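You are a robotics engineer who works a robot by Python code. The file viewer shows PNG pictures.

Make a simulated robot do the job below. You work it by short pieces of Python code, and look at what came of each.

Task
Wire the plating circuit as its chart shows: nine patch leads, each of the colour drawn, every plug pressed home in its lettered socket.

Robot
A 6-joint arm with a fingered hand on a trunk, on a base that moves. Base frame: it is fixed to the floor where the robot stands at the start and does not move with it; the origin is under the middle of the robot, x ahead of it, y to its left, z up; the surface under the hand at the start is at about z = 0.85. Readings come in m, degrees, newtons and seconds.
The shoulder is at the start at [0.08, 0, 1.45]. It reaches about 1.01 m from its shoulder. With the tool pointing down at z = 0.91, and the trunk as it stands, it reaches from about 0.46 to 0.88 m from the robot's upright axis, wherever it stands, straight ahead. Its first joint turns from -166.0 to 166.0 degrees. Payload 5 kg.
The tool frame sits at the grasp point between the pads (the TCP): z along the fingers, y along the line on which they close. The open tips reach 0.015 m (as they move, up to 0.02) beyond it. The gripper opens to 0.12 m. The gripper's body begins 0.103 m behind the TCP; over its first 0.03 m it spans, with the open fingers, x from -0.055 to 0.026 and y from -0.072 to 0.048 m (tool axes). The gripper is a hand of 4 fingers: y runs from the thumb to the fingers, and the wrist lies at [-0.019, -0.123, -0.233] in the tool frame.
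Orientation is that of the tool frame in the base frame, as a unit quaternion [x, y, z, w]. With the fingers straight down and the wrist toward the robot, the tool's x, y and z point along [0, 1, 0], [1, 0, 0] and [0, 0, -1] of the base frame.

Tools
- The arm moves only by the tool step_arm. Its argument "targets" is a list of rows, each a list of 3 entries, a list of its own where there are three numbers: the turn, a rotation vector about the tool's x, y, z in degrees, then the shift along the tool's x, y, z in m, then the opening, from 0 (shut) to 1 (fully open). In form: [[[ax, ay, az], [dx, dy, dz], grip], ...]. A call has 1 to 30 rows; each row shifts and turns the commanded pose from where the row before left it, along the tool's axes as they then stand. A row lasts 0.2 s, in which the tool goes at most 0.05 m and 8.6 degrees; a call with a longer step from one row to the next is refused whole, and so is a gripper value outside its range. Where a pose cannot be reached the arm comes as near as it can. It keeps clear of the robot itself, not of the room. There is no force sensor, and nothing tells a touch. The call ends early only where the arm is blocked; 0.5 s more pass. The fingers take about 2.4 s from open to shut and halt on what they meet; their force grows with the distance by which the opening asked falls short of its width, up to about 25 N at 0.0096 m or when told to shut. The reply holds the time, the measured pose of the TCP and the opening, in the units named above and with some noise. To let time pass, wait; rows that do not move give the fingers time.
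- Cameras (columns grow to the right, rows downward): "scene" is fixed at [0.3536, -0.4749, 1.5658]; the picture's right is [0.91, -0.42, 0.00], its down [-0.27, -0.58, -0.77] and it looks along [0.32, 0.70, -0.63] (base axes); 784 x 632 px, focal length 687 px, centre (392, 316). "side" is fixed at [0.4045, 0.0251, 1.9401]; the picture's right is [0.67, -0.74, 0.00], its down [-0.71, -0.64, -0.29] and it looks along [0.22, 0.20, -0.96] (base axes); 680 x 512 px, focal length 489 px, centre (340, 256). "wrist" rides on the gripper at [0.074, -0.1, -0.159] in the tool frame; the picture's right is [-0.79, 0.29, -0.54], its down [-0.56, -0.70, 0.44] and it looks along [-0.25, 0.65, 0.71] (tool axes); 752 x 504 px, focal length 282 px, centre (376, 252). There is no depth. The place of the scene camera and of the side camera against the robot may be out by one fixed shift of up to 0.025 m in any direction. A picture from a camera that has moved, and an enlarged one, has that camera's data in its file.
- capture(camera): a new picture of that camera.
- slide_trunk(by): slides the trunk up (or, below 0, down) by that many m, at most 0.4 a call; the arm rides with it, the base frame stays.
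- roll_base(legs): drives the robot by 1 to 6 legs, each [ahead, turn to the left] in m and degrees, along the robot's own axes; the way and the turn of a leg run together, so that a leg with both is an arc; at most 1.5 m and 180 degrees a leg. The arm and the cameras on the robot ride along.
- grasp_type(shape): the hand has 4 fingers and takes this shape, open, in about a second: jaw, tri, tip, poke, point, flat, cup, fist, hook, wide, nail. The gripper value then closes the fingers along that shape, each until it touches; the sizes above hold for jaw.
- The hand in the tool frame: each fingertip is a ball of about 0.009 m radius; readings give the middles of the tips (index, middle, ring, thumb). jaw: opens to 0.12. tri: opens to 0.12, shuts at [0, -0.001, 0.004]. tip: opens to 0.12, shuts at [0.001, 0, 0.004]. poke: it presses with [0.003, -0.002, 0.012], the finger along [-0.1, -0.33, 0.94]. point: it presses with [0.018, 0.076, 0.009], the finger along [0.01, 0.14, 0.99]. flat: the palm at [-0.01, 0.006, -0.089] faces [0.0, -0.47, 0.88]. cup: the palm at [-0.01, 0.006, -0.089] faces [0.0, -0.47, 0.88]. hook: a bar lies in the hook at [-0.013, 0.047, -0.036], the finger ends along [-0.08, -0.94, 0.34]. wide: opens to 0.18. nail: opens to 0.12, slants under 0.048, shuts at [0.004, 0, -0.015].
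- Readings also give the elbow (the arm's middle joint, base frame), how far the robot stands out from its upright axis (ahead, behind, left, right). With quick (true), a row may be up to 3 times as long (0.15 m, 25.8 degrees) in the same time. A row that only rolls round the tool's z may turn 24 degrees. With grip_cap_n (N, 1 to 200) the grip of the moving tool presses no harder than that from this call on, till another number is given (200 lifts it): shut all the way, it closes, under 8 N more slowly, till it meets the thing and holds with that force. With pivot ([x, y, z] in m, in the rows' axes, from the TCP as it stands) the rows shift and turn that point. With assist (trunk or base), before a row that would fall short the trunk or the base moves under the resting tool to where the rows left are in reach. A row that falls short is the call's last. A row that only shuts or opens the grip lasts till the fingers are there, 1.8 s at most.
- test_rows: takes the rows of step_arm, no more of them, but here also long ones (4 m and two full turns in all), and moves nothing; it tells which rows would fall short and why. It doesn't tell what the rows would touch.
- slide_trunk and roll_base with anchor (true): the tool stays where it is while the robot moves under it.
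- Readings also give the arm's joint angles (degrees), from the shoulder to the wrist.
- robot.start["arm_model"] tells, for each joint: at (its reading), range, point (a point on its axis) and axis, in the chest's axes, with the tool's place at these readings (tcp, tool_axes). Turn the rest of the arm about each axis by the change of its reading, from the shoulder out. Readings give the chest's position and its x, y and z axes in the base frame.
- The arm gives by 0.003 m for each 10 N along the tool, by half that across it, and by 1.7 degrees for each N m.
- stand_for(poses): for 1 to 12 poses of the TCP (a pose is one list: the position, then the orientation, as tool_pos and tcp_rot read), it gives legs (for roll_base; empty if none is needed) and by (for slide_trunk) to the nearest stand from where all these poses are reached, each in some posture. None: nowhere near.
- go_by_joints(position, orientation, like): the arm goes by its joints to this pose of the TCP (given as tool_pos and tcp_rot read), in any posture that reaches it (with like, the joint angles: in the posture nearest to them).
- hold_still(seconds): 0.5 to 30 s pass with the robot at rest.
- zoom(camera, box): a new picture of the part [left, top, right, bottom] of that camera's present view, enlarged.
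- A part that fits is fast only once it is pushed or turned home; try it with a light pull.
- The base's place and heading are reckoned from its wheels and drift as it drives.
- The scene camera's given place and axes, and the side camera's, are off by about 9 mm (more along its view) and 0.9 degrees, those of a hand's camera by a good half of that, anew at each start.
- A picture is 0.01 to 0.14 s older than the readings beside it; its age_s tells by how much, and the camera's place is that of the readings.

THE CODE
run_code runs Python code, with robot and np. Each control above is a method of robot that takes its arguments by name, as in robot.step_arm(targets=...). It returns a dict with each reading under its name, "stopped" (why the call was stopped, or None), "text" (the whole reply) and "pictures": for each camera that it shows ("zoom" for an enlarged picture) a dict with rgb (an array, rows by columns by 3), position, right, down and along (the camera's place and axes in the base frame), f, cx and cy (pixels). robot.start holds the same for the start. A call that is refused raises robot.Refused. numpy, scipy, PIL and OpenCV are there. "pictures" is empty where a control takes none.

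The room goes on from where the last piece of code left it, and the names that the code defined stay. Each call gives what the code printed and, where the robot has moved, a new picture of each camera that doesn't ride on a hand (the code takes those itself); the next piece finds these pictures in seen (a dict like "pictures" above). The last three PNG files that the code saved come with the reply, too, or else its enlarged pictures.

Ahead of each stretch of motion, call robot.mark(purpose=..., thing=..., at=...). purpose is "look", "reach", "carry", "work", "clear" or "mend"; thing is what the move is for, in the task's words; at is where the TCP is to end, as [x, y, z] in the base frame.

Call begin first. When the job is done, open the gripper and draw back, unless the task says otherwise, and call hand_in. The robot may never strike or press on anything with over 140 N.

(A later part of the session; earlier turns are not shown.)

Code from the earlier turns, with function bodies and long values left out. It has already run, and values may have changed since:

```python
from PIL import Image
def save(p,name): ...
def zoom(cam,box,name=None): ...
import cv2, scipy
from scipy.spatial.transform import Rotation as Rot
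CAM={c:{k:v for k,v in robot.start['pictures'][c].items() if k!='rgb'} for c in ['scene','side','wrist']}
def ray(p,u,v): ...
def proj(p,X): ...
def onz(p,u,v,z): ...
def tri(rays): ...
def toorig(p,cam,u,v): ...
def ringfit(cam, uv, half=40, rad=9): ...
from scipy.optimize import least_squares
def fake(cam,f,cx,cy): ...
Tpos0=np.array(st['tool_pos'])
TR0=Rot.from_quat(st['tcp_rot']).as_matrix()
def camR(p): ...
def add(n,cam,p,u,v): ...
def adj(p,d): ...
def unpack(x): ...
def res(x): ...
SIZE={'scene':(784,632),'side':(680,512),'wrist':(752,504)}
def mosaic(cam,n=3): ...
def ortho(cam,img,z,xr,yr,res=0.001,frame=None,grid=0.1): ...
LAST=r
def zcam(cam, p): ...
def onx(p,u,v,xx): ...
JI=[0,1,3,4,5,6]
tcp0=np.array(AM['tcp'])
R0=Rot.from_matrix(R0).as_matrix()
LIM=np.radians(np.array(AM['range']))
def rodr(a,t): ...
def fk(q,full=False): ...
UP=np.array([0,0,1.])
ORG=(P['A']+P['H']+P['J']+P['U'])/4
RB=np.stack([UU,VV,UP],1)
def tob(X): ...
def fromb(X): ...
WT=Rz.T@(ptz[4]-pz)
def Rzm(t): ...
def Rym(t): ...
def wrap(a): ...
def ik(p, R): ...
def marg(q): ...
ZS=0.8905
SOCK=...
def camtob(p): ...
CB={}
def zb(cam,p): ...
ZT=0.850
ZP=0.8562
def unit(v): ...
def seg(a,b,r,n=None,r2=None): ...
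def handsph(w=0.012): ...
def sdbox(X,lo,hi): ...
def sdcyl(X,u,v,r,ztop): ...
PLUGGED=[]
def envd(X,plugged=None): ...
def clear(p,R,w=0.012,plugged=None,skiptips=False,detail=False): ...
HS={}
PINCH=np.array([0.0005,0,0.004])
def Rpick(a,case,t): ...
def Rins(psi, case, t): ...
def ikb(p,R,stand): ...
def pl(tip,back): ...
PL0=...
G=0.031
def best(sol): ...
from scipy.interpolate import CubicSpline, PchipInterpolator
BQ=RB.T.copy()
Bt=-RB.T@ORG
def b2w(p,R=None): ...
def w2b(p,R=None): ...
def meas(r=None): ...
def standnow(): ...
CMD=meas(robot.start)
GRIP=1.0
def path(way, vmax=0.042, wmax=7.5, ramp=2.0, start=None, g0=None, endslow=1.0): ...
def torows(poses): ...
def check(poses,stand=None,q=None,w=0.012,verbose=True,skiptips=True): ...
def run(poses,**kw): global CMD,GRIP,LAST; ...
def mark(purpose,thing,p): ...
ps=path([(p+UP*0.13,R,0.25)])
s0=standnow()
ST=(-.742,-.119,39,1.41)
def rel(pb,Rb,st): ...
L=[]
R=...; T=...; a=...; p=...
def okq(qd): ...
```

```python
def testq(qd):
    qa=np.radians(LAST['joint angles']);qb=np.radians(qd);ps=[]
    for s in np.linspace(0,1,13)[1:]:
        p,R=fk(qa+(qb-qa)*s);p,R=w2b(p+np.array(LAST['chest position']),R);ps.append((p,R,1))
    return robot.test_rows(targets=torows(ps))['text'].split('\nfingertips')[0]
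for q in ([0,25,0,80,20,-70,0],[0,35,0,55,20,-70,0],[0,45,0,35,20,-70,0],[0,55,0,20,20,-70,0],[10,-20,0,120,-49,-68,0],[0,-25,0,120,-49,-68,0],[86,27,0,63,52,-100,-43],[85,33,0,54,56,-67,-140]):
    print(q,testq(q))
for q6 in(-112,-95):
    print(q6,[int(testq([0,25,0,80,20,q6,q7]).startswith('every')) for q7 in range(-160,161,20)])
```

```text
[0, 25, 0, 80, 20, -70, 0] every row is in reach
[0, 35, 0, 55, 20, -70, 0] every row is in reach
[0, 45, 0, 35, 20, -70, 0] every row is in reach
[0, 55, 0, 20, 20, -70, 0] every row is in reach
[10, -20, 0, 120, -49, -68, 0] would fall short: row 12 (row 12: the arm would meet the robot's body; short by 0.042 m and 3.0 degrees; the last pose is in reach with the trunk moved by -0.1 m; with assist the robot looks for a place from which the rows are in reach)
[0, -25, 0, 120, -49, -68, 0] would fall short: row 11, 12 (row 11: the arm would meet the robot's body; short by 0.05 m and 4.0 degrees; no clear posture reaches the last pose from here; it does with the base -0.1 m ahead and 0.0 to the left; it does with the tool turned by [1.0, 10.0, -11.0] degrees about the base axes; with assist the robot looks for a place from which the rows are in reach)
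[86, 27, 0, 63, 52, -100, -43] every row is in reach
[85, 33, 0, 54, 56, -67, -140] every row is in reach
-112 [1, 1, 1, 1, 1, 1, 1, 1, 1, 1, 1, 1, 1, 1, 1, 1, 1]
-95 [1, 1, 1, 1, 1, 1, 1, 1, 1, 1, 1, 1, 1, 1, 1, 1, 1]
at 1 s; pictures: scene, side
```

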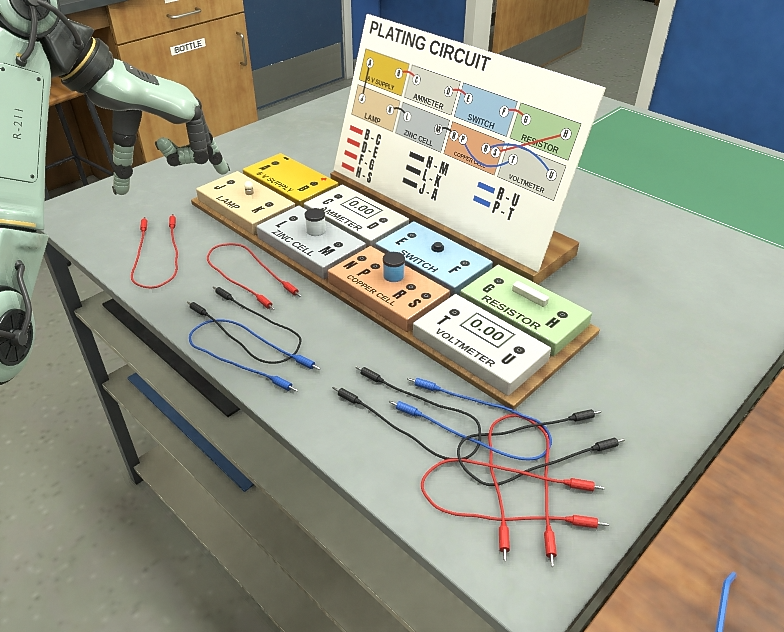

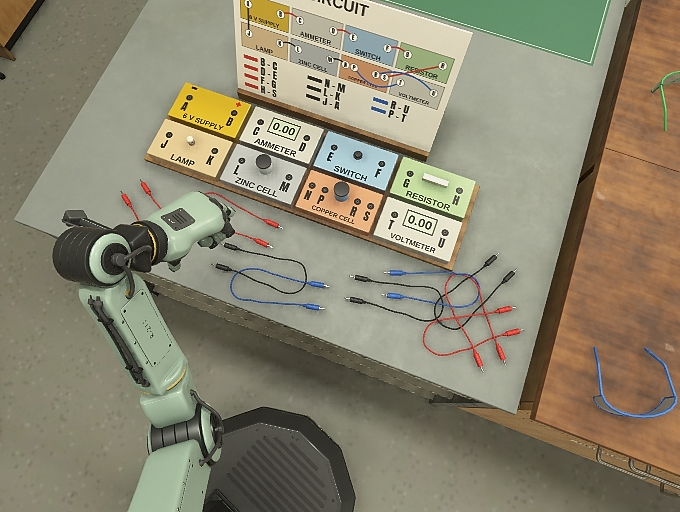

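```python
def marg(q):
    m=np.degrees(np.min(np.minimum(q-LIM[:,0],LIM[:,1]-q)[JI]));d=np.degrees(q)
    return min(m,(d[1]+16)*2 if abs(d[0])<58 else (d[1]+27)*2,(d[3]-15))
CASE=dict(R1a=1,R1b=1,R2a=-1,R2b=-1,K1a=1,K1b=1,B1a=-1,B1b=-1,K2a=1,K2b=1,B2a=1,B2b=1,K3a=-1,K3b=-1,R3a=-1,R3b=-1,R4a=-1,R4b=-1)
POS={}
for k,c in CASE.items():
    T,a=PL0[k];R=Rpick(a,c,40 if c>0 else 48);POS[k]=(T-a*G+UP*.004-R@PINCH,R)
for k,c,psi in [('A',-1,-10),('A',1,80),('B',1,50),('C',1,50),('D',-1,-20),('E',-1,-30),('H',-1,-80),('G',-1,-60),('U',-1,-60),('M',1,45),('N',1,45),('P',-1,-45),('T',-1,-30)]:
    R=Rins(psi,c,40 if c>0 else 48);POS[k+str(c)]=(SOCK[k]+UP*.02-R@PINCH,R)
out=[]
for Ln in np.arange(0.04,0.16,0.01):
  for turn in range(0,100,10):
    th=np.radians(turn);ch=Ln*np.sinc(th/2/np.pi);hd=np.radians(s0[2])+th/2
    for z in(1.33,1.36,1.39,1.42):
        st_=(s0[0]+ch*np.cos(hd),s0[1]+ch*np.sin(hd),s0[2]+turn,z)
        if st_[0]>-.735: continue
        m={k:best(ikb(*v,st_)) for k,v in POS.items()};ks=sorted(m,key=m.get)[:4]
        out.append((round(m[ks[0]],1),round(Ln,2),turn,np.round(st_,3),[(k,round(m[k])) for k in ks]))
out.sort(key=lambda x:-x[0])
for o in out[:12]: print(o)
print({k:round(best(ikb(*v,s0))) for k,v in POS.items()})
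```

```text
(np.float64(12.3), np.float64(0.06), 60, array([-0.8  , -0.129, 39.12 ,  1.33 ]), [('B1b', 12), ('B2b', 13), ('A-1', 14), ('K2b', 14)])
(np.float64(11.7), np.float64(0.06), 40, array([-0.797, -0.139, 19.12 ,  1.33 ]), [('B2b', 12), ('B1b', 12), ('A-1', 14), ('K2b', 14)])
(np.float64(11.5), np.float64(0.06), 50, array([-0.798, -0.134, 29.12 ,  1.33 ]), [('B1b', 11), ('B2b', 12), ('K2b', 14), ('A-1', 15)])
(np.float64(11.5), np.float64(0.07), 70, array([-0.792, -0.122, 49.12 ,  1.33 ]), [('B1b', 11), ('B2b', 13), ('K2b', 14), ('A-1', 17)])
(np.float64(10.9), np.float64(0.07), 30, array([-0.787, -0.145,  9.12 ,  1.33 ]), [('B2b', 11), ('B1b', 11), ('K1b', 13), ('B2a', 14)])
(np.float64(10.7), np.float64(0.08), 20, array([-0.778, -0.153, -0.88 ,  1.33 ]), [('B2b', 11), ('K1b', 12), ('B1b', 12), ('R2b', 13)])
(np.float64(9.6), np.float64(0.1), 10, array([ -0.76 ,  -0.165, -10.88 ,   1.33 ]), [('K1b', 10), ('R2b', 10), ('B2b', 10), ('B2a', 13)])
(np.float64(9.5), np.float64(0.07), 60, array([-0.79 , -0.127, 39.12 ,  1.33 ]), [('B1b', 10), ('B2b', 12), ('K2b', 13), ('B2a', 16)])
(np.float64(9.3), np.float64(0.07), 40, array([-0.788, -0.139, 19.12 ,  1.33 ]), [('B1b', 9), ('B2b', 11), ('K1b', 13), ('K2b', 14)])
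(np.float64(9.2), np.float64(0.09), 20, array([-0.768, -0.155, -0.88 ,  1.33 ]), [('K1b', 9), ('B2b', 10), ('B1b', 10), ('R2b', 12)])
(np.float64(8.9), np.float64(0.08), 30, array([-0.777, -0.146,  9.12 ,  1.33 ]), [('B1b', 9), ('B2b', 10), ('K1b', 11), ('B2a', 13)])
(np.float64(8.8), np.float64(0.07), 50, array([-0.789, -0.133, 29.12 ,  1.33 ]), [('B1b', 9), ('B2b', 11), ('K2b', 13), ('B2a', 15)])
{'R1a': 27, 'R1b': 29, 'R2a': -99, 'R2b': 27, 'K1a': 46, 'K1b': 31, 'B1a': 44, 'B1b': 29, 'K2a': 40, 'K2b': 35, 'B2a': -99, 'B2b': 32, 'K3a': 19, 'K3b': -99, 'R3a': 55, 'R3b': 58, 'R4a': 10, 'R4b': 35, 'A-1': -99, 'A1': -99, 'B1': -99, 'C1': -99, 'D-1': -99, 'E-1': 9, 'H-1': -99, 'G-1': 24, 'U-1': 55, 'M1': 47, 'N1': 53, 'P-1': 59, 'T-1': 51}
at 1 s; pictures: none, as the robot has not moved
```

```python
from scipy.ndimage import map_coordinates, gaussian_filter1d
def samp(img,uv):
    uv=np.asarray(uv,np.float32);sh=uv.shape[:-1];m=(uv.reshape(1,-1,2)-0.5).astype(np.float32)
    n=m.shape[1];k=int(np.ceil(n/1000));mm=np.zeros((k*1000,2),np.float32);mm[:n]=m[0]
    return cv2.remap(img,mm.reshape(k,1000,2),None,cv2.INTER_LINEAR,borderMode=cv2.BORDER_REPLICATE).reshape(-1,3)[:n].reshape(sh+(3,)).astype(float)
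def view(cam,X,mag=6):
    c=CB[cam];W,H=SIZE[cam];uv=proj(c,X);w=W/mag;h=H/mag
    l=min(max(uv[0]-w/2,0),W-w);t=min(max(uv[1]-h/2,0),H-h)
    p=robot.zoom(camera=cam,box=[float(l),float(t),float(l+w),float(t+h)])['pictures']['zoom']
    return dict(c,f=p['f'],cx=p['cx'],cy=p['cy'],rgb=p['rgb'],cam=cam)
DIM=dict(pin=.0138,body=.028,rel=.0085,rb=.006,rp=.002,r1=.0036,r2=.0027)
def contour(T,a,c,D=DIM):
    w=c-T;w=w-(w@a)*a;Dd=np.linalg.norm(w);e1=w/Dd;e2=np.cross(a,e1);pts=[];nrm=[];kind=[]
    def side(s,r,k):
        for sg in(1,-1):
            n=r/Dd*e1+sg*np.sqrt(1-(r/Dd)**2)*e2;pts.append(T-a*s+r*n);nrm.append(n);kind.append(k)
    ca=unit(c-(T-a*.02))@a;tn=abs(ca)/np.sqrt(1-ca*ca)
    for s in np.linspace(D['pin']+.002,D['pin']+D['body']-.002,14): side(s,D['rb'],0)
    for s in np.linspace(.003,D['pin']-.001,7):
        if ca>0 or s<D['pin']-D['rb']*tn-.0005: side(s,D['rp'],1)
    for f in np.linspace(.2,.9,4):
        if f*D['rel']>D['rb']*tn*(ca>0)+.0005: side(D['pin']+D['body']+f*D['rel'],D['r1']+(D['r2']-D['r1'])*f,2)
    for s,sg,rr in((D['pin'],1,D['rp']),(D['pin']+D['body'],-1,D['r1'])):
        face=sg*ca>0
        for ph in np.radians([-65,-55,-45,-35,-25,25,35,45,55,65]):
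            if abs(np.sin(ph))*D['rb']<rr+.0007: continue
            n=(-1 if face else 1)*np.cos(ph)*e1+np.sin(ph)*e2
            tg=-(-1 if face else 1)*np.sin(ph)*e1+np.cos(ph)*e2;X=T-a*s+D['rb']*n*.98
            m=unit(np.cross(tg,c-X));m=m if m@a*sg>0 else -m
            pts.append(X);nrm.append(m);kind.append(3)
    if ca>0 or D['pin']-D['rb']*tn>.002:
        vd=unit(c-T);ap=unit(a-(a@vd)*vd)
        for ph in np.radians([-40,-20,0,20,40]):
            n=np.cos(ph)*ap+np.sin(ph)*e2;pts.append(T-a*D['rp']+D['rp']*n);nrm.append(n);kind.append(4)
    return np.array(pts),np.array(nrm),np.array(kind)
def colscore(c,col):
    r,g,b=c[...,0],c[...,1],c[...,2];s=r+g+b+20
    if col=='R': return np.clip(((r-g)/s-.12)/.12,0,1)*np.clip(1-(np.abs(g-b)/s-.06)/.04,0,1)
    if col=='B': return np.clip(((b-r)/s-.15)/.1,0,1)
    return np.clip((110-c.max(-1))/35,0,1)
def edges(p,T,a,col,rng):
    X,N,K=contour(T,a,p['position']);uv=proj(p,X);n=proj(p,X+N*1e-4)-uv;sc_=np.linalg.norm(n,axis=1).mean()/1e-4;n/=np.linalg.norm(n,axis=1)[:,None]
    R=max(3,rng*sc_);o=np.arange(-R-4,R+4.01,.5);tg=np.stack([-n[:,1],n[:,0]],1)
    pr=sum(samp(p['rgb'],uv[:,None]+n[:,None]*o[None,:,None]+tg[:,None]*k) for k in(-1,0,1))/3
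    ps_=gaussian_filter1d(pr,1.5,axis=1);gr=np.linalg.norm(np.gradient(ps_,axis=1),axis=2)
    cs_=colscore(pr,col);ins=np.roll(cs_,6,1);outs=np.roll(cs_,-6,1)
    sco=np.where(np.isin(K,(1,4))[:,None],np.minimum(gr,8+.1*gr),gr*(ins*(1-(.9 if col!='K' else .6)*outs)))*np.exp(-.5*(o/R/1.2)**2);sco[:,:8]=0;sco[:,-8:]=0
    i=sco.argmax(1);ar=np.arange(len(i));ii=np.clip(i,1,len(o)-2);y0,y1,y2=sco[ar,ii-1],sco[ar,ii],sco[ar,ii+1]
    off=o[ii]+.25*np.clip((y0-y2)/(y0-2*y1+y2-1e-9),-1,1);H,W=p['rgb'].shape[:2]
    ok=(y1>1.5)&(uv[:,0]>2)&(uv[:,0]<W-2)&(uv[:,1]>2)&(uv[:,1]<H-2)
    # keep model points in plug coordinates
    return dict(X=X[ok],uv=(uv+n*off[:,None])[ok],n=n[ok],K=K[ok],sc=sc_)
def fitplug(views,T,a,col,rngs=(.005,.003,.002,.0012,.0008,.0006),flat=False,prior=(.01,.3),verbose=True):
    T0=T.copy();a0=a.copy()
    for rg in rngs:
        Es=[edges(p,T,a,col,rg) for p in views];b1=unit(np.cross(a,[.3,.5,.8]));b2=np.cross(a,b1);C=T-a*.025
        def tr(x): return Rot.from_rotvec(x[3]*b1+x[4]*b2).as_matrix()
        def f(x):
            Q=tr(x);r=[]
            for p,e in zip(views,Es):
                if len(e['X']): r.append(((proj(p,(e['X']-C)@Q.T+C+x[:3])-e['uv'])*e['n']).sum(1)/e['sc']/max(rg/6,1.2e-4)*np.where(np.isin(e['K'],(1,4,2)),.6,1))
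            return np.concatenate(r) if r else np.zeros(0)
        def g(x):
            r=f(x);r=np.sign(r)*np.sqrt(2*np.log1p(r*r/2));aa=tr(x)@a
            pr=[(C+x[:3]-(T0-a0*.025))/prior[0],(aa-a0)/prior[1]]
            if flat: pr.append([(C[2]+x[2]-ZP)/.0004,aa[2]/.02])
            return np.concatenate([r]+pr)
        s=least_squares(g,np.zeros(5),x_scale=[1e-3]*3+[.05]*2);a=tr(s.x)@a;T=C+s.x[:3]+a*.025
    r=f(s.x);sd_=np.sqrt(np.diag(np.linalg.inv(s.jac.T@s.jac)))
    if verbose: print('plug tip',T,'axis',a,'inl',[int((np.abs(x)<1.5).sum()) for x in np.split(r,np.cumsum([len(e['X']) for e in Es])[:-1])],'sd mm',np.round(sd_[:3]*1e3,2))
    return T,a
def overlay(views,T,a,name='a.png',extra=(),half=.04,size=400):
    ims=[]
    for p in views:
        c=proj(p,T-a*.02);sc_=p['f']/((T-p['position'])@p['along']);k=size/(2*half*sc_)
        M=np.array([[k,0,size/2-k*(c[0]-.5)],[0,k,size/2-k*(c[1]-.5)]]);im=cv2.warpAffine(p['rgb'],M,(size,size),flags=cv2.INTER_AREA if k<1 else cv2.INTER_CUBIC)
        f=lambda X:tuple(np.round(((proj(p,X)-c)*k+size/2)*16).astype(int))
        for X in contour(T,a,p['position'])[0]: cv2.circle(im,f(X),14,(0,255,0),-1,cv2.LINE_AA,4)
        for X in extra: cv2.circle(im,f(X),40,(255,0,255),1,cv2.LINE_AA,4)
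        ims.append(im)
    Image.fromarray(np.hstack(ims)).save(name)
PLUG={}
for k in PL0:
    T,a=PL0[k];vs=[view(c,T-a*.02) for c in('scene','side')];print(k,end=' ')
    PLUG[k]=fitplug(vs,T,a,k[0],flat=True,rngs=(.006,.004,.003,.002,.0012,.0008,.0006))
    if k=='K1a': overlay(vs+[view('wrist',T)],*PLUG[k],'a.png',half=.035)
    if k=='B1a': overlay(vs,*PLUG[k],'b.png',half=.035)
    if k=='R3b': overlay(vs,*PLUG[k],'c.png',half=.035)
```

```text
R1a plug tip [-0.1741  0.3756  0.8558] axis [ 0.5487  0.8355 -0.0298] inl [20, 54] sd mm [0.05 0.09 0.1 ]
R1b plug tip [-0.2173  0.4044  0.8558] axis [ 0.5475  0.8363 -0.03  ] inl [29, 55] sd mm [0.05 0.1  0.1 ]
R2a plug tip [-0.1668  0.0068  0.8572] axis [-0.0996 -0.9941  0.0422] inl [53, 24] sd mm [0.05 0.05 0.08]
R2b plug tip [-0.2186  0.0104  0.8572] axis [-0.0957 -0.9946  0.04  ] inl [53, 22] sd mm [0.05 0.06 0.08]
K1a plug tip [-0.252   0.1301  0.8562] axis [-0.0495  0.9986 -0.0172] inl [45, 36] sd mm [0.04 0.06 0.07]
K1b plug tip [-0.304   0.1268  0.8559] axis [-0.0661  0.9973 -0.031 ] inl [45, 42] sd mm [0.04 0.06 0.08]
B1a plug tip [-0.2572 -0.1441  0.8571] axis [ 0.1634 -0.9862  0.0251] inl [54, 32] sd mm [0.04 0.04 0.07]
B1b plug tip [-0.3081 -0.154   0.857 ] axis [ 0.1693 -0.9852  0.0255] inl [56, 32] sd mm [0.04 0.04 0.07]
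K2a plug tip [-0.2175 -0.1764  0.8564] axis [-0.1416  0.9899 -0.0011] inl [51, 44] sd mm [0.04 0.04 0.06]
K2b plug tip [-0.2687 -0.1837  0.8563] axis [-0.1455  0.9893 -0.0035] inl [53, 46] sd mm [0.03 0.03 0.06]
B2a plug tip [-0.1829 -0.2472  0.8566] axis [-0.3527  0.9357  0.0063] inl [43, 30] sd mm [0.05 0.04 0.08]
B2b plug tip [-0.2322 -0.259   0.8562] axis [-0.2668  0.9637 -0.0028] inl [49, 35] sd mm [0.04 0.04 0.07]
K3a plug tip [-0.0436 -0.4784  0.8556] axis [ 0.8822 -0.4667 -0.0631] inl [43, 52] sd mm [0.05 0.02 0.06]
K3b plug tip [-0.0649 -0.5263  0.8555] axis [ 0.8951 -0.4433 -0.0489] inl [34, 29] sd mm [0.06 0.03 0.06]
R3a plug tip [-0.1511 -0.548   0.8559] axis [ 0.556  -0.8306 -0.0319] inl [56, 47] sd mm [0.04 0.03 0.06]
R3b plug tip [-0.1929 -0.5782  0.8563] axis [ 0.5691 -0.8223 -0.0028] inl [51, 52] sd mm [0.04 0.03 0.05]
R4a plug tip [-0.2836 -0.5607  0.8579] axis [-0.7807 -0.6241  0.0315] inl [37, 40] sd mm [0.04 0.02 0.09]
R4b plug tip [-0.3145 -0.5188  0.8577] axis [-0.7844 -0.6177  0.0562] inl [35, 50] sd mm [0.04 0.02 0.09]
at 1 s; pictures: a.png, b.png, c.png
```

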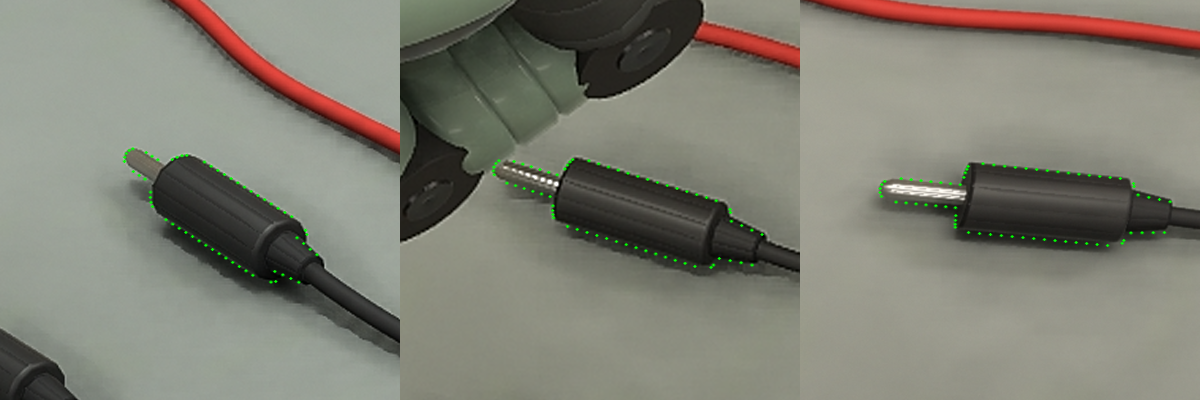

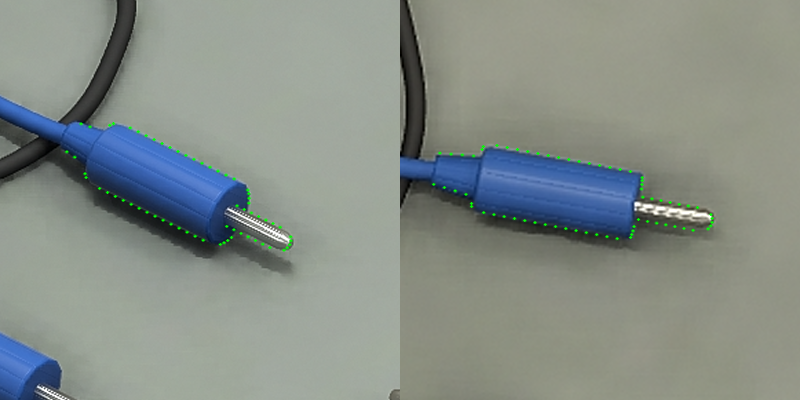

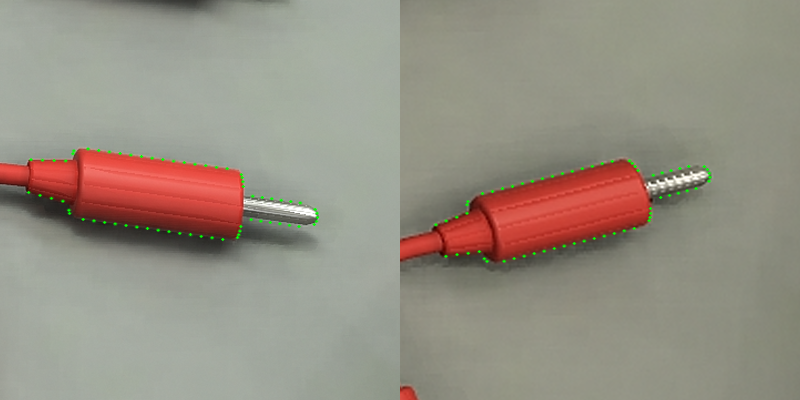

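```python
RS=0.008
def sockedge(p,k,rng=.002,C=None):
    C=SOCK[k] if C is None else C
    th=np.linspace(0,2*np.pi,48,endpoint=False);dv=np.stack([np.cos(th),np.sin(th),0*th],1);o=np.arange(-rng-.001,rng+.00101,.00005)
    X=C+dv[:,None]*(RS+o)[None,:,None];pr=samp(p['rgb'],proj(p,X)).mean(-1)
    pr=gaussian_filter1d(pr,4,axis=1);gr=np.gradient(pr,axis=1);gr[:,:20]=0;gr[:,-20:]=0
    i=gr.argmax(1);ar=np.arange(48);lo=pr[ar,np.maximum(i-18,0)];hi=pr[ar,np.minimum(i+18,len(o)-1)]
    ok=(hi-lo>22)&(hi>1.2*lo)
    return (C+dv*(RS+o[i])[:,None])[ok]
def sockfind(p,k,search=.006):
    C=SOCK[k].copy();H,W=p['rgb'].shape[:2];uv=proj(p,C)
    if not(8<uv[0]<W-8 and 8<uv[1]<H-8): return None
    g=np.arange(-search-.011,search+.01101,.00025);X=C+np.stack(np.meshgrid(g,g,[0],indexing='ij'),-1)[:,:,0]
    im=samp(p['rgb'],proj(p,X)).mean(-1).astype(np.float32);gg=np.arange(-.011,.01101,.00025);rr=np.hypot(*np.meshgrid(gg,gg))
    tm=np.where(rr>RS,1,np.where((rr>.0022)&(rr<.0031),.5,0)).astype(np.float32)
    m=cv2.matchTemplate(im,tm,cv2.TM_CCOEFF_NORMED);i,j=np.unravel_index(m.argmax(),m.shape)
    if m.max()<.55: return None
    C[:2]+=np.array([i,j])*.00025-search
    for rg in(.0012,.0007):
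        E_=sockedge(p,k,rg,C)
        if len(E_)<26: return None
        s=least_squares(lambda x:(np.hypot(*(E_[:,:2]-x[:2]).T)-x[2])/1e-4,np.r_[C[:2],RS],loss='cauchy',x_scale=1e-3);C[:2]=s.x[:2]
    if (np.abs(s.fun)<2).sum()<26 or abs(s.x[2]-RS)>.0004: return None
    return C,s.x[2]
def uvof(p,C): return proj(dict(p,f=CB[p['cam']]['f'],cx=CB[p['cam']]['cx'],cy=CB[p['cam']]['cy']),C)
SM={}
for c in('scene','side'):
    SM[c]={}
    for k in SOCK:
        p=view(c,SOCK[k]);r=sockfind(p,k,.002)
        if r: SM[c][k]=uvof(p,r[0]);print(c,k,np.round((r[0]-SOCK[k])[:2]*1e3,2),round(r[1]*1e3,2),end='; ')
PV={k:[view(c,T-a*.02) for c in('scene','side')] for k,(T,a) in PLUG.items()}
keys=list(PLUG)
for it in range(3):
    Es={k:[edges(dict(p,**{q:CB[p['cam']][q] for q in('position','right','down','along')}),*PLUG[k],k[0],.001) for p in PV[k]] for k in keys}
    def f(x,det=False):
        cams={'scene':adj(CB['scene'],x[:6]),'side':adj(CB['side'],x[6:12])};r=[];kk=[]
        for c in cams:
            for k in SM[c]: r.append((proj(cams[c],SOCK[k])-SM[c][k])/.015);kk.append([-1,-1])
        for i,k in enumerate(keys):
            T,a=PLUG[k];y=x[17+5*i:22+5*i];C=T-a*.025;Q=Rot.from_rotvec(y[3]*UP+y[4]*np.cross(a,UP)).as_matrix()
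            for p,e in zip(PV[k],Es[k]):
                pc=dict(cams[p['cam']],f=p['f'],cx=p['cx'],cy=p['cy'])
                r.append((((proj(pc,(e['X']-C)@Q.T+C+y[:3])-e['uv'])*e['n']).sum(1)/e['sc']+x[12:17][e['K']])/2e-4);kk.append(e['K'])
        return np.concatenate(r)
    s=least_squares(f,np.zeros(17+5*len(keys)),loss='cauchy',x_scale=1e-3);x=s.x
    CB['scene']=adj(CB['scene'],x[:6]);CB['side']=adj(CB['side'],x[6:12])
    for i,k in enumerate(keys):
        T,a=PLUG[k];y=x[17+5*i:22+5*i];a2=Rot.from_rotvec(y[3]*UP+y[4]*np.cross(a,UP)).as_matrix()@a;PLUG[k]=(T-a*.025+y[:3]+a2*.025,a2)
    print('\n',np.round(x[:12]*1e3,2),'dims',np.round(x[12:17]*1e3,2),np.median(np.abs(s.fun)),np.std(s.fun[:68]))
for k,(T,a) in PLUG.items(): print(k,T-a*.028,a)
overlay([view(c,PLUG['K1a'][0]) for c in('scene','side')],*PLUG['K1a'],'a.png',half=.035)
```

```text
scene A [0.02 0.02] 8.09; scene B [0.05 0.04] 8.1; scene C [0.01 0.02] 8.08; scene D [0.07 0.07] 8.1; scene E [0.04 0.04] 8.09; scene F [0.02 0.02] 8.1; scene G [0.04 0.04] 8.11; scene H [0.03 0.02] 8.1; scene J [0.02 0.04] 8.1; scene K [0.05 0.03] 8.1; scene L [0.04 0.05] 8.09; scene M [0.03 0.02] 8.11; scene N [-0.02  0.  ] 8.09; scene P [0.01 0.04] 8.09; scene R [0.05 0.03] 8.09; scene S [0.04 0.02] 8.09; scene T [0.04 0.03] 8.09; scene U [0.05 0.04] 8.08; side A [ 0.   -0.01] 8.11; side B [ 0.03 -0.  ] 8.11; side C [ 0.01 -0.03] 8.11; side D [0.02 0.01] 8.11; side E [ 0.01 -0.  ] 8.12; side F [ 0.02 -0.  ] 8.12; side G [ 0.02 -0.02] 8.12; side H [ 0.01 -0.01] 8.12; side J [ 0.04 -0.  ] 8.1; side K [ 0.02 -0.01] 8.11; side L [0.03 0.03] 8.1; side M [0.01 0.02] 8.11; side N [0.03 0.03] 8.11; side P [0.04 0.01] 8.11; side R [0.01 0.03] 8.1; side S [0.04 0.  ] 8.1; side T [0.04 0.01] 8.11; side U [ 0.02 -0.01] 8.11; 
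 [-0.02 -0.04 -0.09  0.04 -0.05  0.01 -0.18 -0.17 -0.13  0.13 -0.17  0.07] dims [-0.15 -0.32  0.11 -0.2  -0.27] 0.36544364051966927 0.3949619756854037

 [ 0.   -0.    0.01 -0.    0.01 -0.   -0.02 -0.03 -0.03  0.03 -0.03  0.01] dims [-0.15 -0.3   0.12 -0.21 -0.16] 0.3364937334492921 0.39138840735546554

 [ 0.   -0.    0.   -0.    0.    0.   -0.01 -0.02 -0.01  0.01 -0.01  0.  ] dims [-0.15 -0.29  0.12 -0.21 -0.17] 0.32657860176587905 0.3917388525289005
R1a [-0.1894  0.3524  0.8565] [ 0.552   0.8338 -0.0068]
R1b [-0.2326  0.3811  0.8566] [ 0.5517  0.834  -0.0092]
R2a [-0.1642  0.0344  0.8562] [-0.0713 -0.9974  0.0083]
R2b [-0.216   0.038   0.8563] [-0.0702 -0.9975  0.0091]
K1a [-0.2505  0.1024  0.8566] [-0.0559  0.9984 -0.0075]
K1b [-0.3021  0.099   0.8568] [-0.0692  0.9972 -0.0266]
B1a [-0.2618 -0.1167  0.8564] [ 0.1832 -0.9831  0.0034]
B1b [-0.3128 -0.1266  0.8563] [ 0.1836 -0.983   0.0072]
K2a [-0.2135 -0.2039  0.8565] [-0.1342  0.9909 -0.0118]
K2b [-0.2645 -0.2112  0.8564] [-0.1417  0.9899 -0.0081]
B2a [-0.173  -0.2731  0.8563] [-0.3439  0.939   0.0015]
B2b [-0.2248 -0.2858  0.8562] [-0.2658  0.964   0.0024]
K3a [-0.0681 -0.4654  0.8574] [ 0.8823 -0.4665 -0.0632]
K3b [-0.0898 -0.5139  0.8569] [ 0.8942 -0.4456 -0.0425]
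R3a [-0.1666 -0.5249  0.8568] [ 0.5594 -0.8278 -0.0428]
R3b [-0.2087 -0.5553  0.8563] [ 0.5704 -0.8213 -0.0095]
R4a [-0.2619 -0.5432  0.8572] [-0.7724 -0.6348 -0.0206]
R4b [-0.2927 -0.5016  0.8563] [-0.7826 -0.6212  0.0419]
at 1 s; pictures: a.png
```

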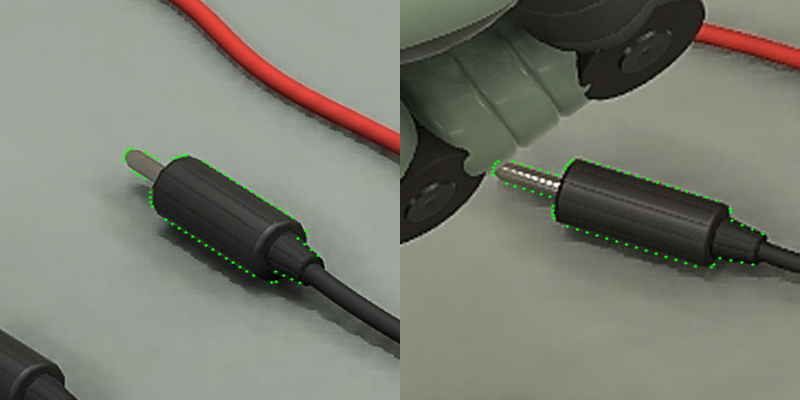

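```python
DIM.update(pin=.0138,body=.0276,rb=.00585,rp=.00172,r1=.0037,r2=.0028,rel=.0088)
ZP=.8563;ZT=.8503
w0=robot.start['pictures']['wrist']
NOMR=Rot.from_matrix(TR0.T@camR(w0)).as_matrix();NOMP=TR0.T@(w0['position']-Tpos0)
HE=np.zeros(6);VIEWS=[];STAND=0
def toolfromcam(p):
    R=Rot.from_matrix(camR(p)).as_matrix()@NOMR.T;return p['position']-R@NOMP,R
def camfromtool(p,R,he=None):
    he=HE if he is None else he;Rc=R@Rot.from_rotvec(he[3:]).as_matrix()@NOMR
    return dict(position=p+R@(NOMP+he[:3]),right=Rc[:,0],down=Rc[:,1],along=Rc[:,2],f=281.7,cx=376.,cy=252.)
def toolfromtrue(c):
    R=camR(c)@NOMR.T@Rot.from_rotvec(HE[3:]).as_matrix().T;return c['position']-R@(NOMP+HE[:3]),R
def look(search=.004,verbose=True):
    global TOOL,WP
    WP=robot.capture(camera='wrist')['pictures']['wrist'];tp,tR=toolfromcam(WP)
    c=camfromtool(*w2b(tp,tR));CB['wrist']=c;D={};Wt={}
    for k in SOCK:
        d=SOCK[k]-c['position']
        if k in PLUGGED or d@c['along']<.03 or -d[2]/np.linalg.norm(d)<.17: continue
        uv=proj(c,SOCK[k])
        if not(6<uv[0]<746 and 6<uv[1]<498): continue
        p=view('wrist',SOCK[k],mag=float(np.clip(np.linalg.norm(d)/.045,2,6)));r=sockfind(p,k,search*(1 if -d[2]/np.linalg.norm(d)>.4 else 2))
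        if r: D[k]=uvof(p,r[0])
    while len(D)>=2:
        f=lambda x:np.concatenate([(proj(adj(c,x),SOCK[k])-D[k])/.05 for k in D]+[x[:3]/PRI[0],x[3:]/PRI[1]])
        s=least_squares(f,np.zeros(6),x_scale=1e-3,loss='soft_l1');e=np.linalg.norm(s.fun[:-6].reshape(-1,2),axis=1)
        if e.max()>5: D.pop(list(D)[e.argmax()]);continue
        CB['wrist']=adj(c,s.x);VIEWS.append(dict(tp=tp,tR=tR,D=D,stand=STAND))
        if verbose: print('sockets',''.join(D),'res px %.3f'%(e.mean()*.05),'cam shift',np.round(s.x[:3]*1e3,2),np.round(np.degrees(s.x[3:]),2))
        break
    else: print('no sockets',list(D))
    TOOL=toolfromtrue(CB['wrist'])
PRI=(.004,.01)
look();print(TOOL,w2b(*meas()))
def gpose(T,a,case,t,dz,g=None):
    a=unit([a[0],a[1],0]);R=Rpick(a,case,t);C=T-a*(g or G);C[2]=ZP+dz;return C-R@PINCH,R
p,R=gpose(*PLUG['K1a'],1,40,.035)
ps=path([(p+UP*.07+np.array([0,.03,0]),R,0.35),(p,R,0.27)]);check(ps)
mark('reach','first plug of a black lead',p)
r=run(ps);print(r['text'])
look(.008);print(TOOL,w2b(*meas()))
save(WP,'a.png')
save(view('scene',p,5),'b.png');save(view('side',p,5),'c.png')
```

```text
sockets ABCDEFJKLMNP res px 0.008 cam shift [-5.39 -0.27  1.8 ] [ 0.46 -0.03 -0.01]
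(array([-0.3088,  0.0733,  1.1065]), array([[ 0.3571,  0.9341,  0.0043],
       [ 0.934 , -0.3571,  0.0093],
       [ 0.0103,  0.0007, -0.9999]])) (array([-0.3036,  0.0722,  1.1055]), array([[ 0.3577,  0.9338,  0.0036],
       [ 0.9338, -0.3577,  0.0016],
       [ 0.0028,  0.0028, -1.    ]]))
Traceback (most recent call last):
  File "code14", line 41, in check
    so=ikb(p,R,stand)
  File "code13", line 53, in ikb
    return ik(Q.T@(p-np.array([u,v,zc])),Q.T@R)
  File "code11", line 24, in ik
    M=(Rzm(az)@Rym(-(q2+q4))).T@R@Rz.T   # = Rz(-q5)Ry(-q6)Rz(-q7)
               ~~~^^^^^^^^^^
  File "code11", line 15, in Rym
    def Rym(t): return np.array([[np.cos(t),0,np.sin(t)],[0,1,0],[-np.sin(t),0,np.cos(t)]])
                       ~~~~~~~~^^^^^^^^^^^^^^^^^^^^^^^^^^^^^^^^^^^^^^^^^^^^^^^^^^^^^^^^^^^^
ValueError: setting an array element with a sequence. The requested array has an inhomogeneous shape after 2 dimensions. The detected shape was (3, 3) + inhomogeneous part.
at 1 s; pictures: 420_zoom.png, 421_zoom.png, 422_zoom.png
```

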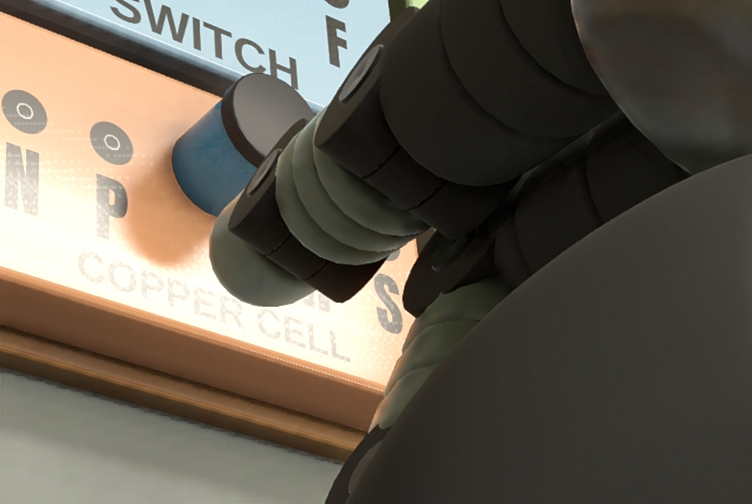

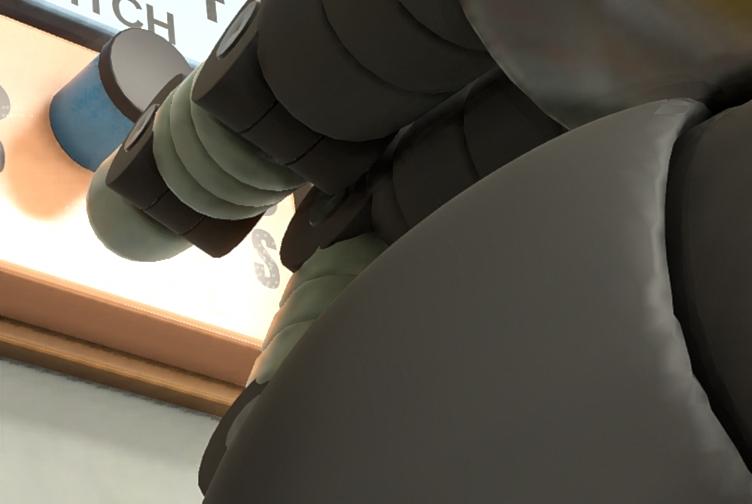

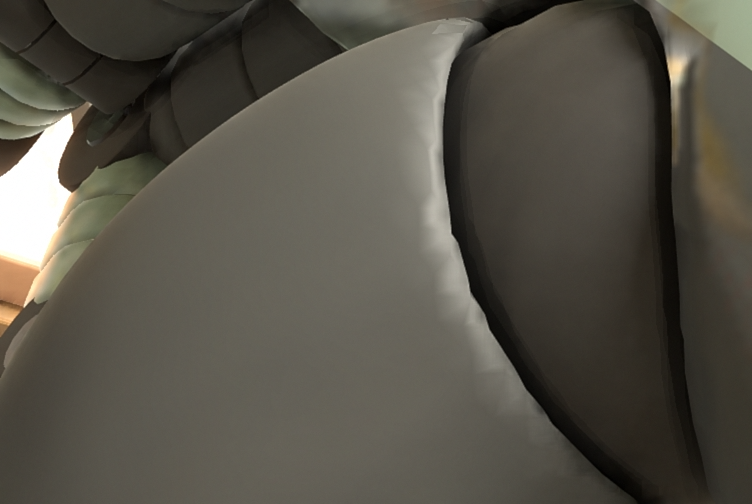

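```python
def _mkik():
    pz,Rz,ptz,axz=fk(np.zeros(7),True)
    WT_=Rz.T@(ptz[4]-pz); SH=ptz[1]; e1=ptz[2]-ptz[1]; e2=ptz[4]-ptz[2]
    L1=np.hypot(e1[0],e1[2]);L2=np.hypot(e2[0],e2[2]);a1=np.arctan2(e1[0],-e1[2]);a2=np.arctan2(e2[0],-e2[2])
    def ik(p,R):
        W=p+R@WT_-SH; az=np.arctan2(W[1],W[0]); r=np.hypot(W[0],W[1]); D=np.hypot(r,W[2])
        c=(D*D-L1*L1-L2*L2)/(2*L1*L2)
        if abs(c)>1: return []
        g=np.arccos(c); q4=g-a2+a1
        q2=np.arctan2(r,-W[2])-np.arctan2(L2*np.sin(g),L1+L2*np.cos(g))-a1
        M=(Rzm(az)@Rym(-(q2+q4))).T@R@Rz.T
        out=[]
        for s in(1,-1):
            b=s*np.arccos(np.clip(M[2,2],-1,1));a=np.arctan2(s*M[1,2],s*M[0,2]);cc=np.arctan2(s*M[2,1],-s*M[2,0])
            out.append(np.array([-az,q2,0,q4,-a,-b,-cc]))
        return out
    return ik
ik=_mkik();print(np.degrees(ik(tcp0,R0)[0]),G)
p,R=gpose(*PLUG['K1a'],1,40,.035)
ps=path([(p+UP*.07+np.array([0,.03,0]),R,0.35),(p,R,0.27)]);check(ps)
mark('reach','first plug of a black lead',p)
r=run(ps);print(r['text'])
look(.008);print(TOOL,w2b(*meas()))
save(WP,'a.png')
save(view('scene',p,5),'b.png');save(view('side',p,5),'c.png')
```

```text
[ -57.3943   24.4518    0.      117.4522  -34.1368 -115.1703   35.1055] 0.031
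rows 13 margin 1 maxdq 8 elbow z 1.05 clear (0.0429, 'table', 'ring', 12) q_end [-33.   7.   0.  91.  30. -54.  15.]
t 4.0 at [-0.2501  0.0971  0.8951] err mm [0.1 0.6 1.1] deg [0.02 0.05 0.35] grip 0.0336 chest z 1.4497
time: 4.0
tool_pos: [0.484, 0.4357, 0.8951]
tcp_rot: [0.509, 0.79, 0.185, -0.288]
grip_width: 0.0336
shape: tip
fingertips: [[0.0009, 0.021, 0.0043], [-0.0117, -0.0053, -0.0569], [-0.0336, -0.0075, -0.0673], [0.0002, -0.023, 0.0023]]
joint angles: [-33.1, 7.0, 0.0, 91.2, 30.7, -54.8, 14.8]
elbow: [0.1522, 0.0458, 1.0512]
joints allow a turn about the tool's z of: [160.0, -100.0]
trunk travel left (down, up): [-0.729, 0.111]
robot x, y, heading: [-0.0022, -0.0003, 0.1]
stands out: [0.568, 0.296, 0.462, 0.338]
chest position: [0.0014, 0.0002, 1.4497]
chest axes: [[1.0, 0.0, 0.0], [0.0, 1.0, -0.0001], [0.0, 0.0001, 1.0]]
sockets ABCDEFJKLPRS res px 0.007 cam shift [-6.03 -1.87 -0.4 ] [0.44 0.04 0.05]
(array([-0.2557,  0.0959,  0.8952]), array([[-0.044 ,  0.9981, -0.0431],
       [ 0.7581,  0.0615,  0.6493],
       [ 0.6507, -0.0041, -0.7593]])) (array([-0.2501,  0.0971,  0.8951]), array([[-0.0469,  0.9981, -0.0405],
       [ 0.7643,  0.0619,  0.6419],
       [ 0.6431, -0.0009, -0.7657]]))
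at 4 s; pictures: scene, side, a.png, b.png, c.png
```

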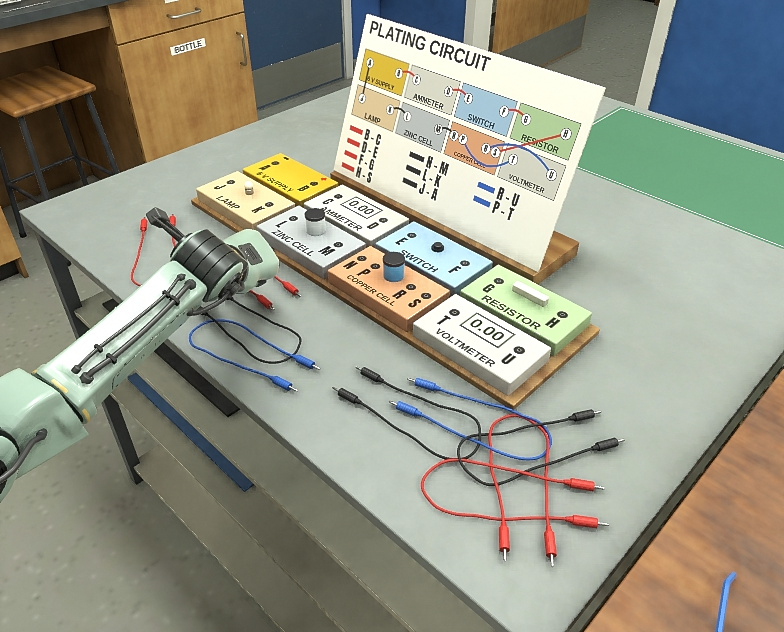

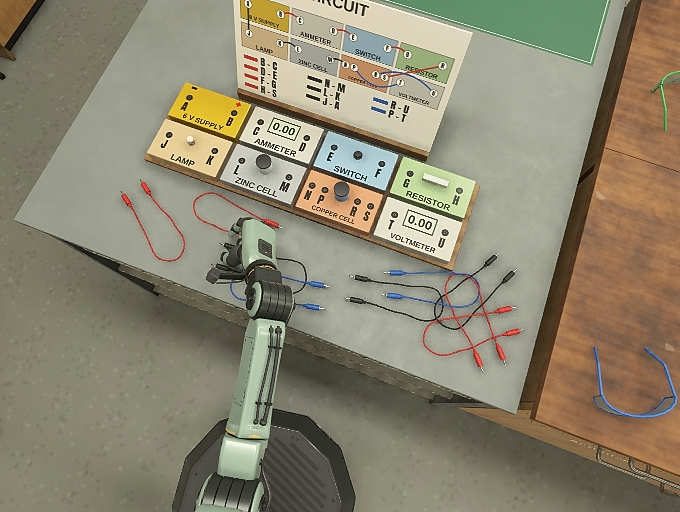

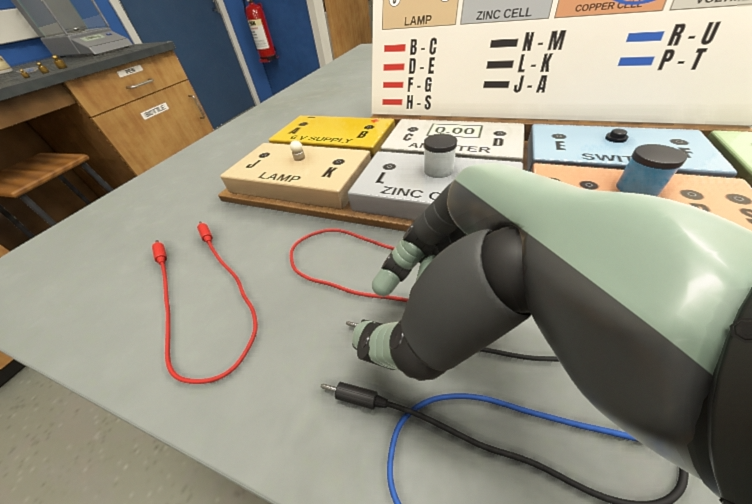

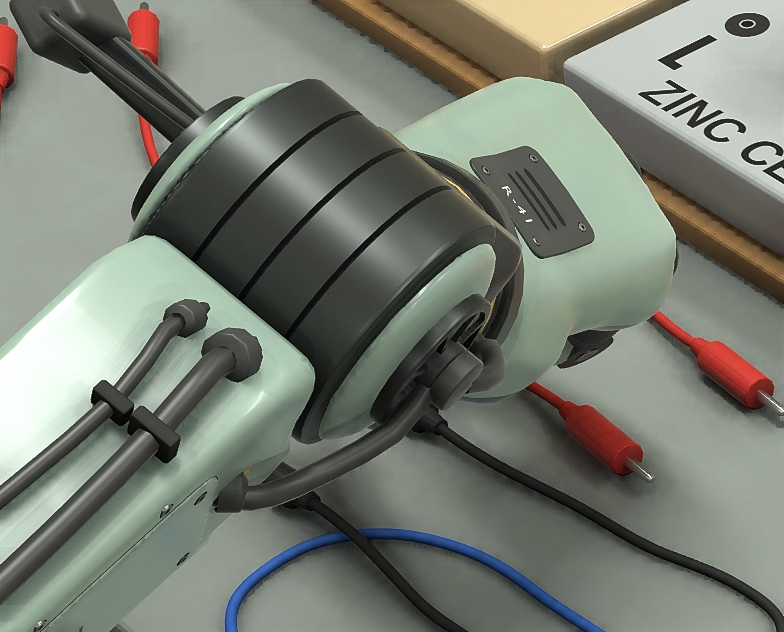

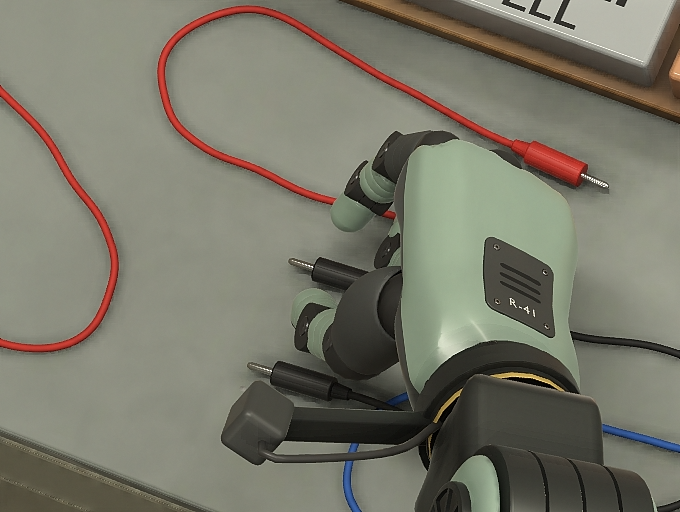

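```python
def tipsb(tool=None):
    p,R=tool or TOOL;return p+np.array(LAST['fingertips'])@R.T
def ballfit(p,X,r,th_ok=None,rng=.005):
    d=np.linalg.norm(X-p['position']);vd=unit(X-p['position']);e1=unit(np.cross(vd,UP+.01));e2=np.cross(vd,e1)
    return None
def drawtips(p,name,tool=None):
    im=p['rgb'].copy()
    for X,r in zip(tipsb(tool)[[0,3]],(.009,.010)):
        vd=unit(X-p['position']);e1=unit(np.cross(vd,UP+.01));e2=np.cross(vd,e1)
        for t in np.linspace(0,6.28,40): cv2.circle(im,tuple(np.round((proj(p,X+r*(np.cos(t)*e1+np.sin(t)*e2))-.5)*16).astype(int)),16,(255,0,255),-1,cv2.LINE_AA,4)
    Image.fromarray(im).save(name)
mid=tipsb()[[0,3]].mean(0)
vw=view('wrist',mid,4.5);vs=view('side',mid,6)
drawtips(vw,'a.png');drawtips(vs,'b.png')
```

```text
at 4 s; pictures: a.png, b.png
```

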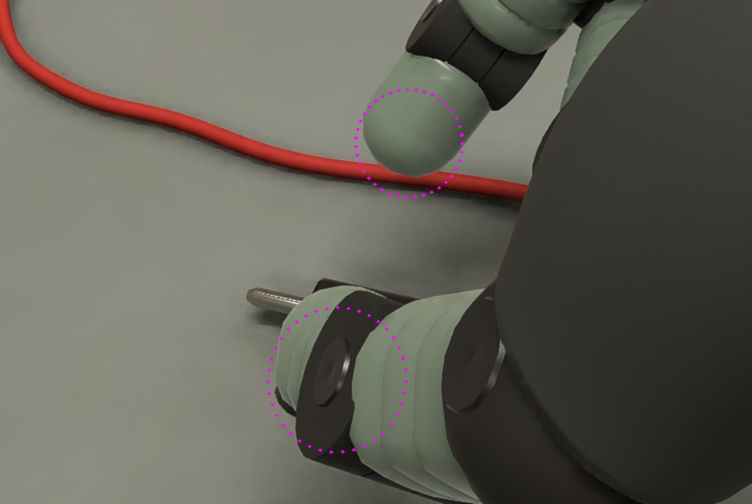

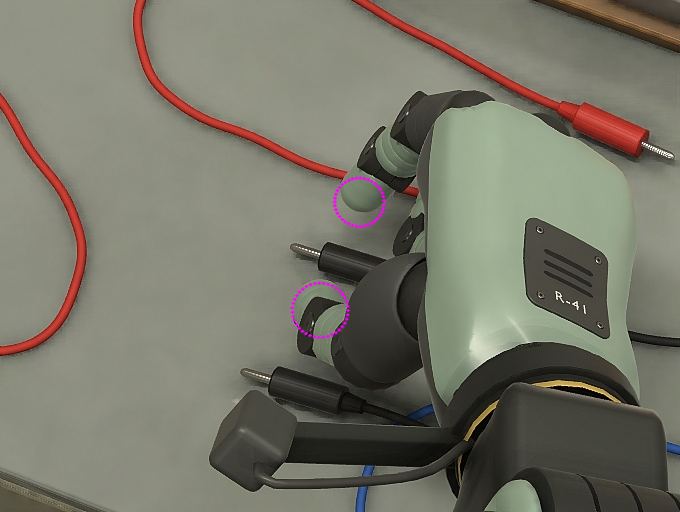

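```python
def circfit(p,c,r,a0,a1):
    c=np.array(c,float)
    for rg in(6,3,2):
        th=np.radians(np.linspace(a0,a1,40));dv=np.stack([np.cos(th),np.sin(th)],1);o=np.arange(-rg-2,rg+2.01,.25)
        pr=samp(p['rgb'],c+dv[:,None]*(r+o)[None,:,None]);gr=np.linalg.norm(np.gradient(gaussian_filter1d(pr,3,axis=1),axis=1),axis=2);gr[:,:8]=0;gr[:,-8:]=0
        pts=c+dv*(r+o[gr.argmax(1)])[:,None]
        s=least_squares(lambda x:np.linalg.norm(pts-x[:2],axis=1)-x[2],np.r_[c,r],loss='cauchy',f_scale=.5);c=s.x[:2];r=s.x[2]
    return c,r,np.median(np.abs(s.fun))
cw=circfit(vw,(413,125),50,40,200);cs2=circfit(vs,(362,191),22,40,200);print(cw,cs2)
X,e=tri([ray(vw,*cw[0]),ray(vs,*cs2[0])]);print(X,e,'radius',cw[1]/vw['f']*((X-vw['position'])@vw['along']),cs2[1]/vs['f']*((X-vs['position'])@vs['along']))
print('by reading',tipsb(w2b(*meas()))[0],'by cam',tipsb()[0])
TIPOBS=[dict(view=len(VIEWS)-1,tip=np.array(LAST['fingertips'][0]),X=X)]
STANDS={0:(BQ.copy(),Bt.copy())}
def calib(verbose=True):
    global HE,BQ,Bt
    sk=sorted(STANDS);nv=len(VIEWS);o=6+6*len(sk)
    def parts(x):
        S={}
        for i,k in enumerate(sk):
            y=x[6+6*i:12+6*i];Q=Rot.from_rotvec(y[3:]).as_matrix();c=np.array([-.2,0,.9]);S[k]=(Q@STANDS[k][0],Q@(STANDS[k][1]-c)+c+y[:3])
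        return S
    def f(x):
        S=parts(x);r=[x[:3]/.004,x[3:6]/.008];tl=[]
        for k in sk: r.append(S[k][0][:2,2]/.001)
        for i,v in enumerate(VIEWS):
            y=x[o+6*i:o+6+6*i];Q,t=S[v['stand']];p=Q@v['tp']+t+y[:3];R=Rot.from_rotvec(y[3:]).as_matrix()@Q@v['tR'];tl.append((p,R))
            c=camfromtool(p,R,x[:6]);r+=[y[:3]/.0003,y[3:]/.001]
            r.append(((proj(c,np.array([SOCK[k] for k in v['D']]))-np.array(list(v['D'].values())))/.04).ravel())
        for t in TIPOBS:
            p,R=tl[t['view']];r.append((p+R@t['tip']-t['X'])/.0007)
        return np.concatenate(r)
    s=least_squares(f,np.r_[HE,np.zeros(o-6+6*nv)],x_scale=1e-3,loss='soft_l1');x=s.x
    HE=x[:6].copy();STANDS.update(parts(x));BQ,Bt=STANDS[STAND]
    if verbose: print('HE',np.round(HE[:3]*1e3,2),np.round(np.degrees(HE[3:]),2),'stand shift',np.round(x[o-6:o-3]*1e3,2),np.round(np.degrees(x[o-3:o]),2),'view noise mm',np.round(np.abs(x[o:].reshape(-1,6)[:,:3]).max()*1e3,2),'deg',np.round(np.degrees(np.abs(x[o:].reshape(-1,6)[:,3:]).max()),3),'sd',np.round(np.sqrt(np.diag(np.linalg.inv(s.jac.T@s.jac)))[:9]*1e3,1))
calib();look();print(TOOL[0],w2b(*meas())[0],tipsb()[0],X)
mid=tipsb()[[0,3]].mean(0)
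vw=view('wrist',mid,4.5);vs=view('side',mid,6)
drawtips(vw,'a.png');drawtips(vs,'b.png')
```

```text
(array([413.5112, 125.6552]), np.float64(50.54016654584719), np.float64(0.27418408579089615)) (array([363.7774, 188.9532]), np.float64(23.502789754246493), np.float64(0.024651788566362853))
[-0.2286  0.1025  0.8888] [8.461646592374082e-05, 8.461646592383168e-05] radius 0.008825470487651218 0.008808885424098334
by reading [-0.2293  0.1018  0.8924] by cam [-0.235   0.1007  0.8925]
HE [-1.95 -5.36 -1.27] [ 0.06  0.38 -0.03] stand shift [-0.45  0.44 -0.02] [ 0.06  0.02 -0.03] view noise mm 0.42 deg 0.028 sd [1.  1.4 1.3 1.4 1.8 2.3 1.5 0.8 1.5]
sockets ABCDEFJKLPRS res px 0.009 cam shift [-0.46  0.42 -0.22] [-0.   -0.03  0.01]
[-0.2503  0.0973  0.8952] [-0.2505  0.0975  0.8952] [-0.2295  0.102   0.8925] [-0.2286  0.1025  0.8888]
at 4 s; pictures: a.png, b.png
```

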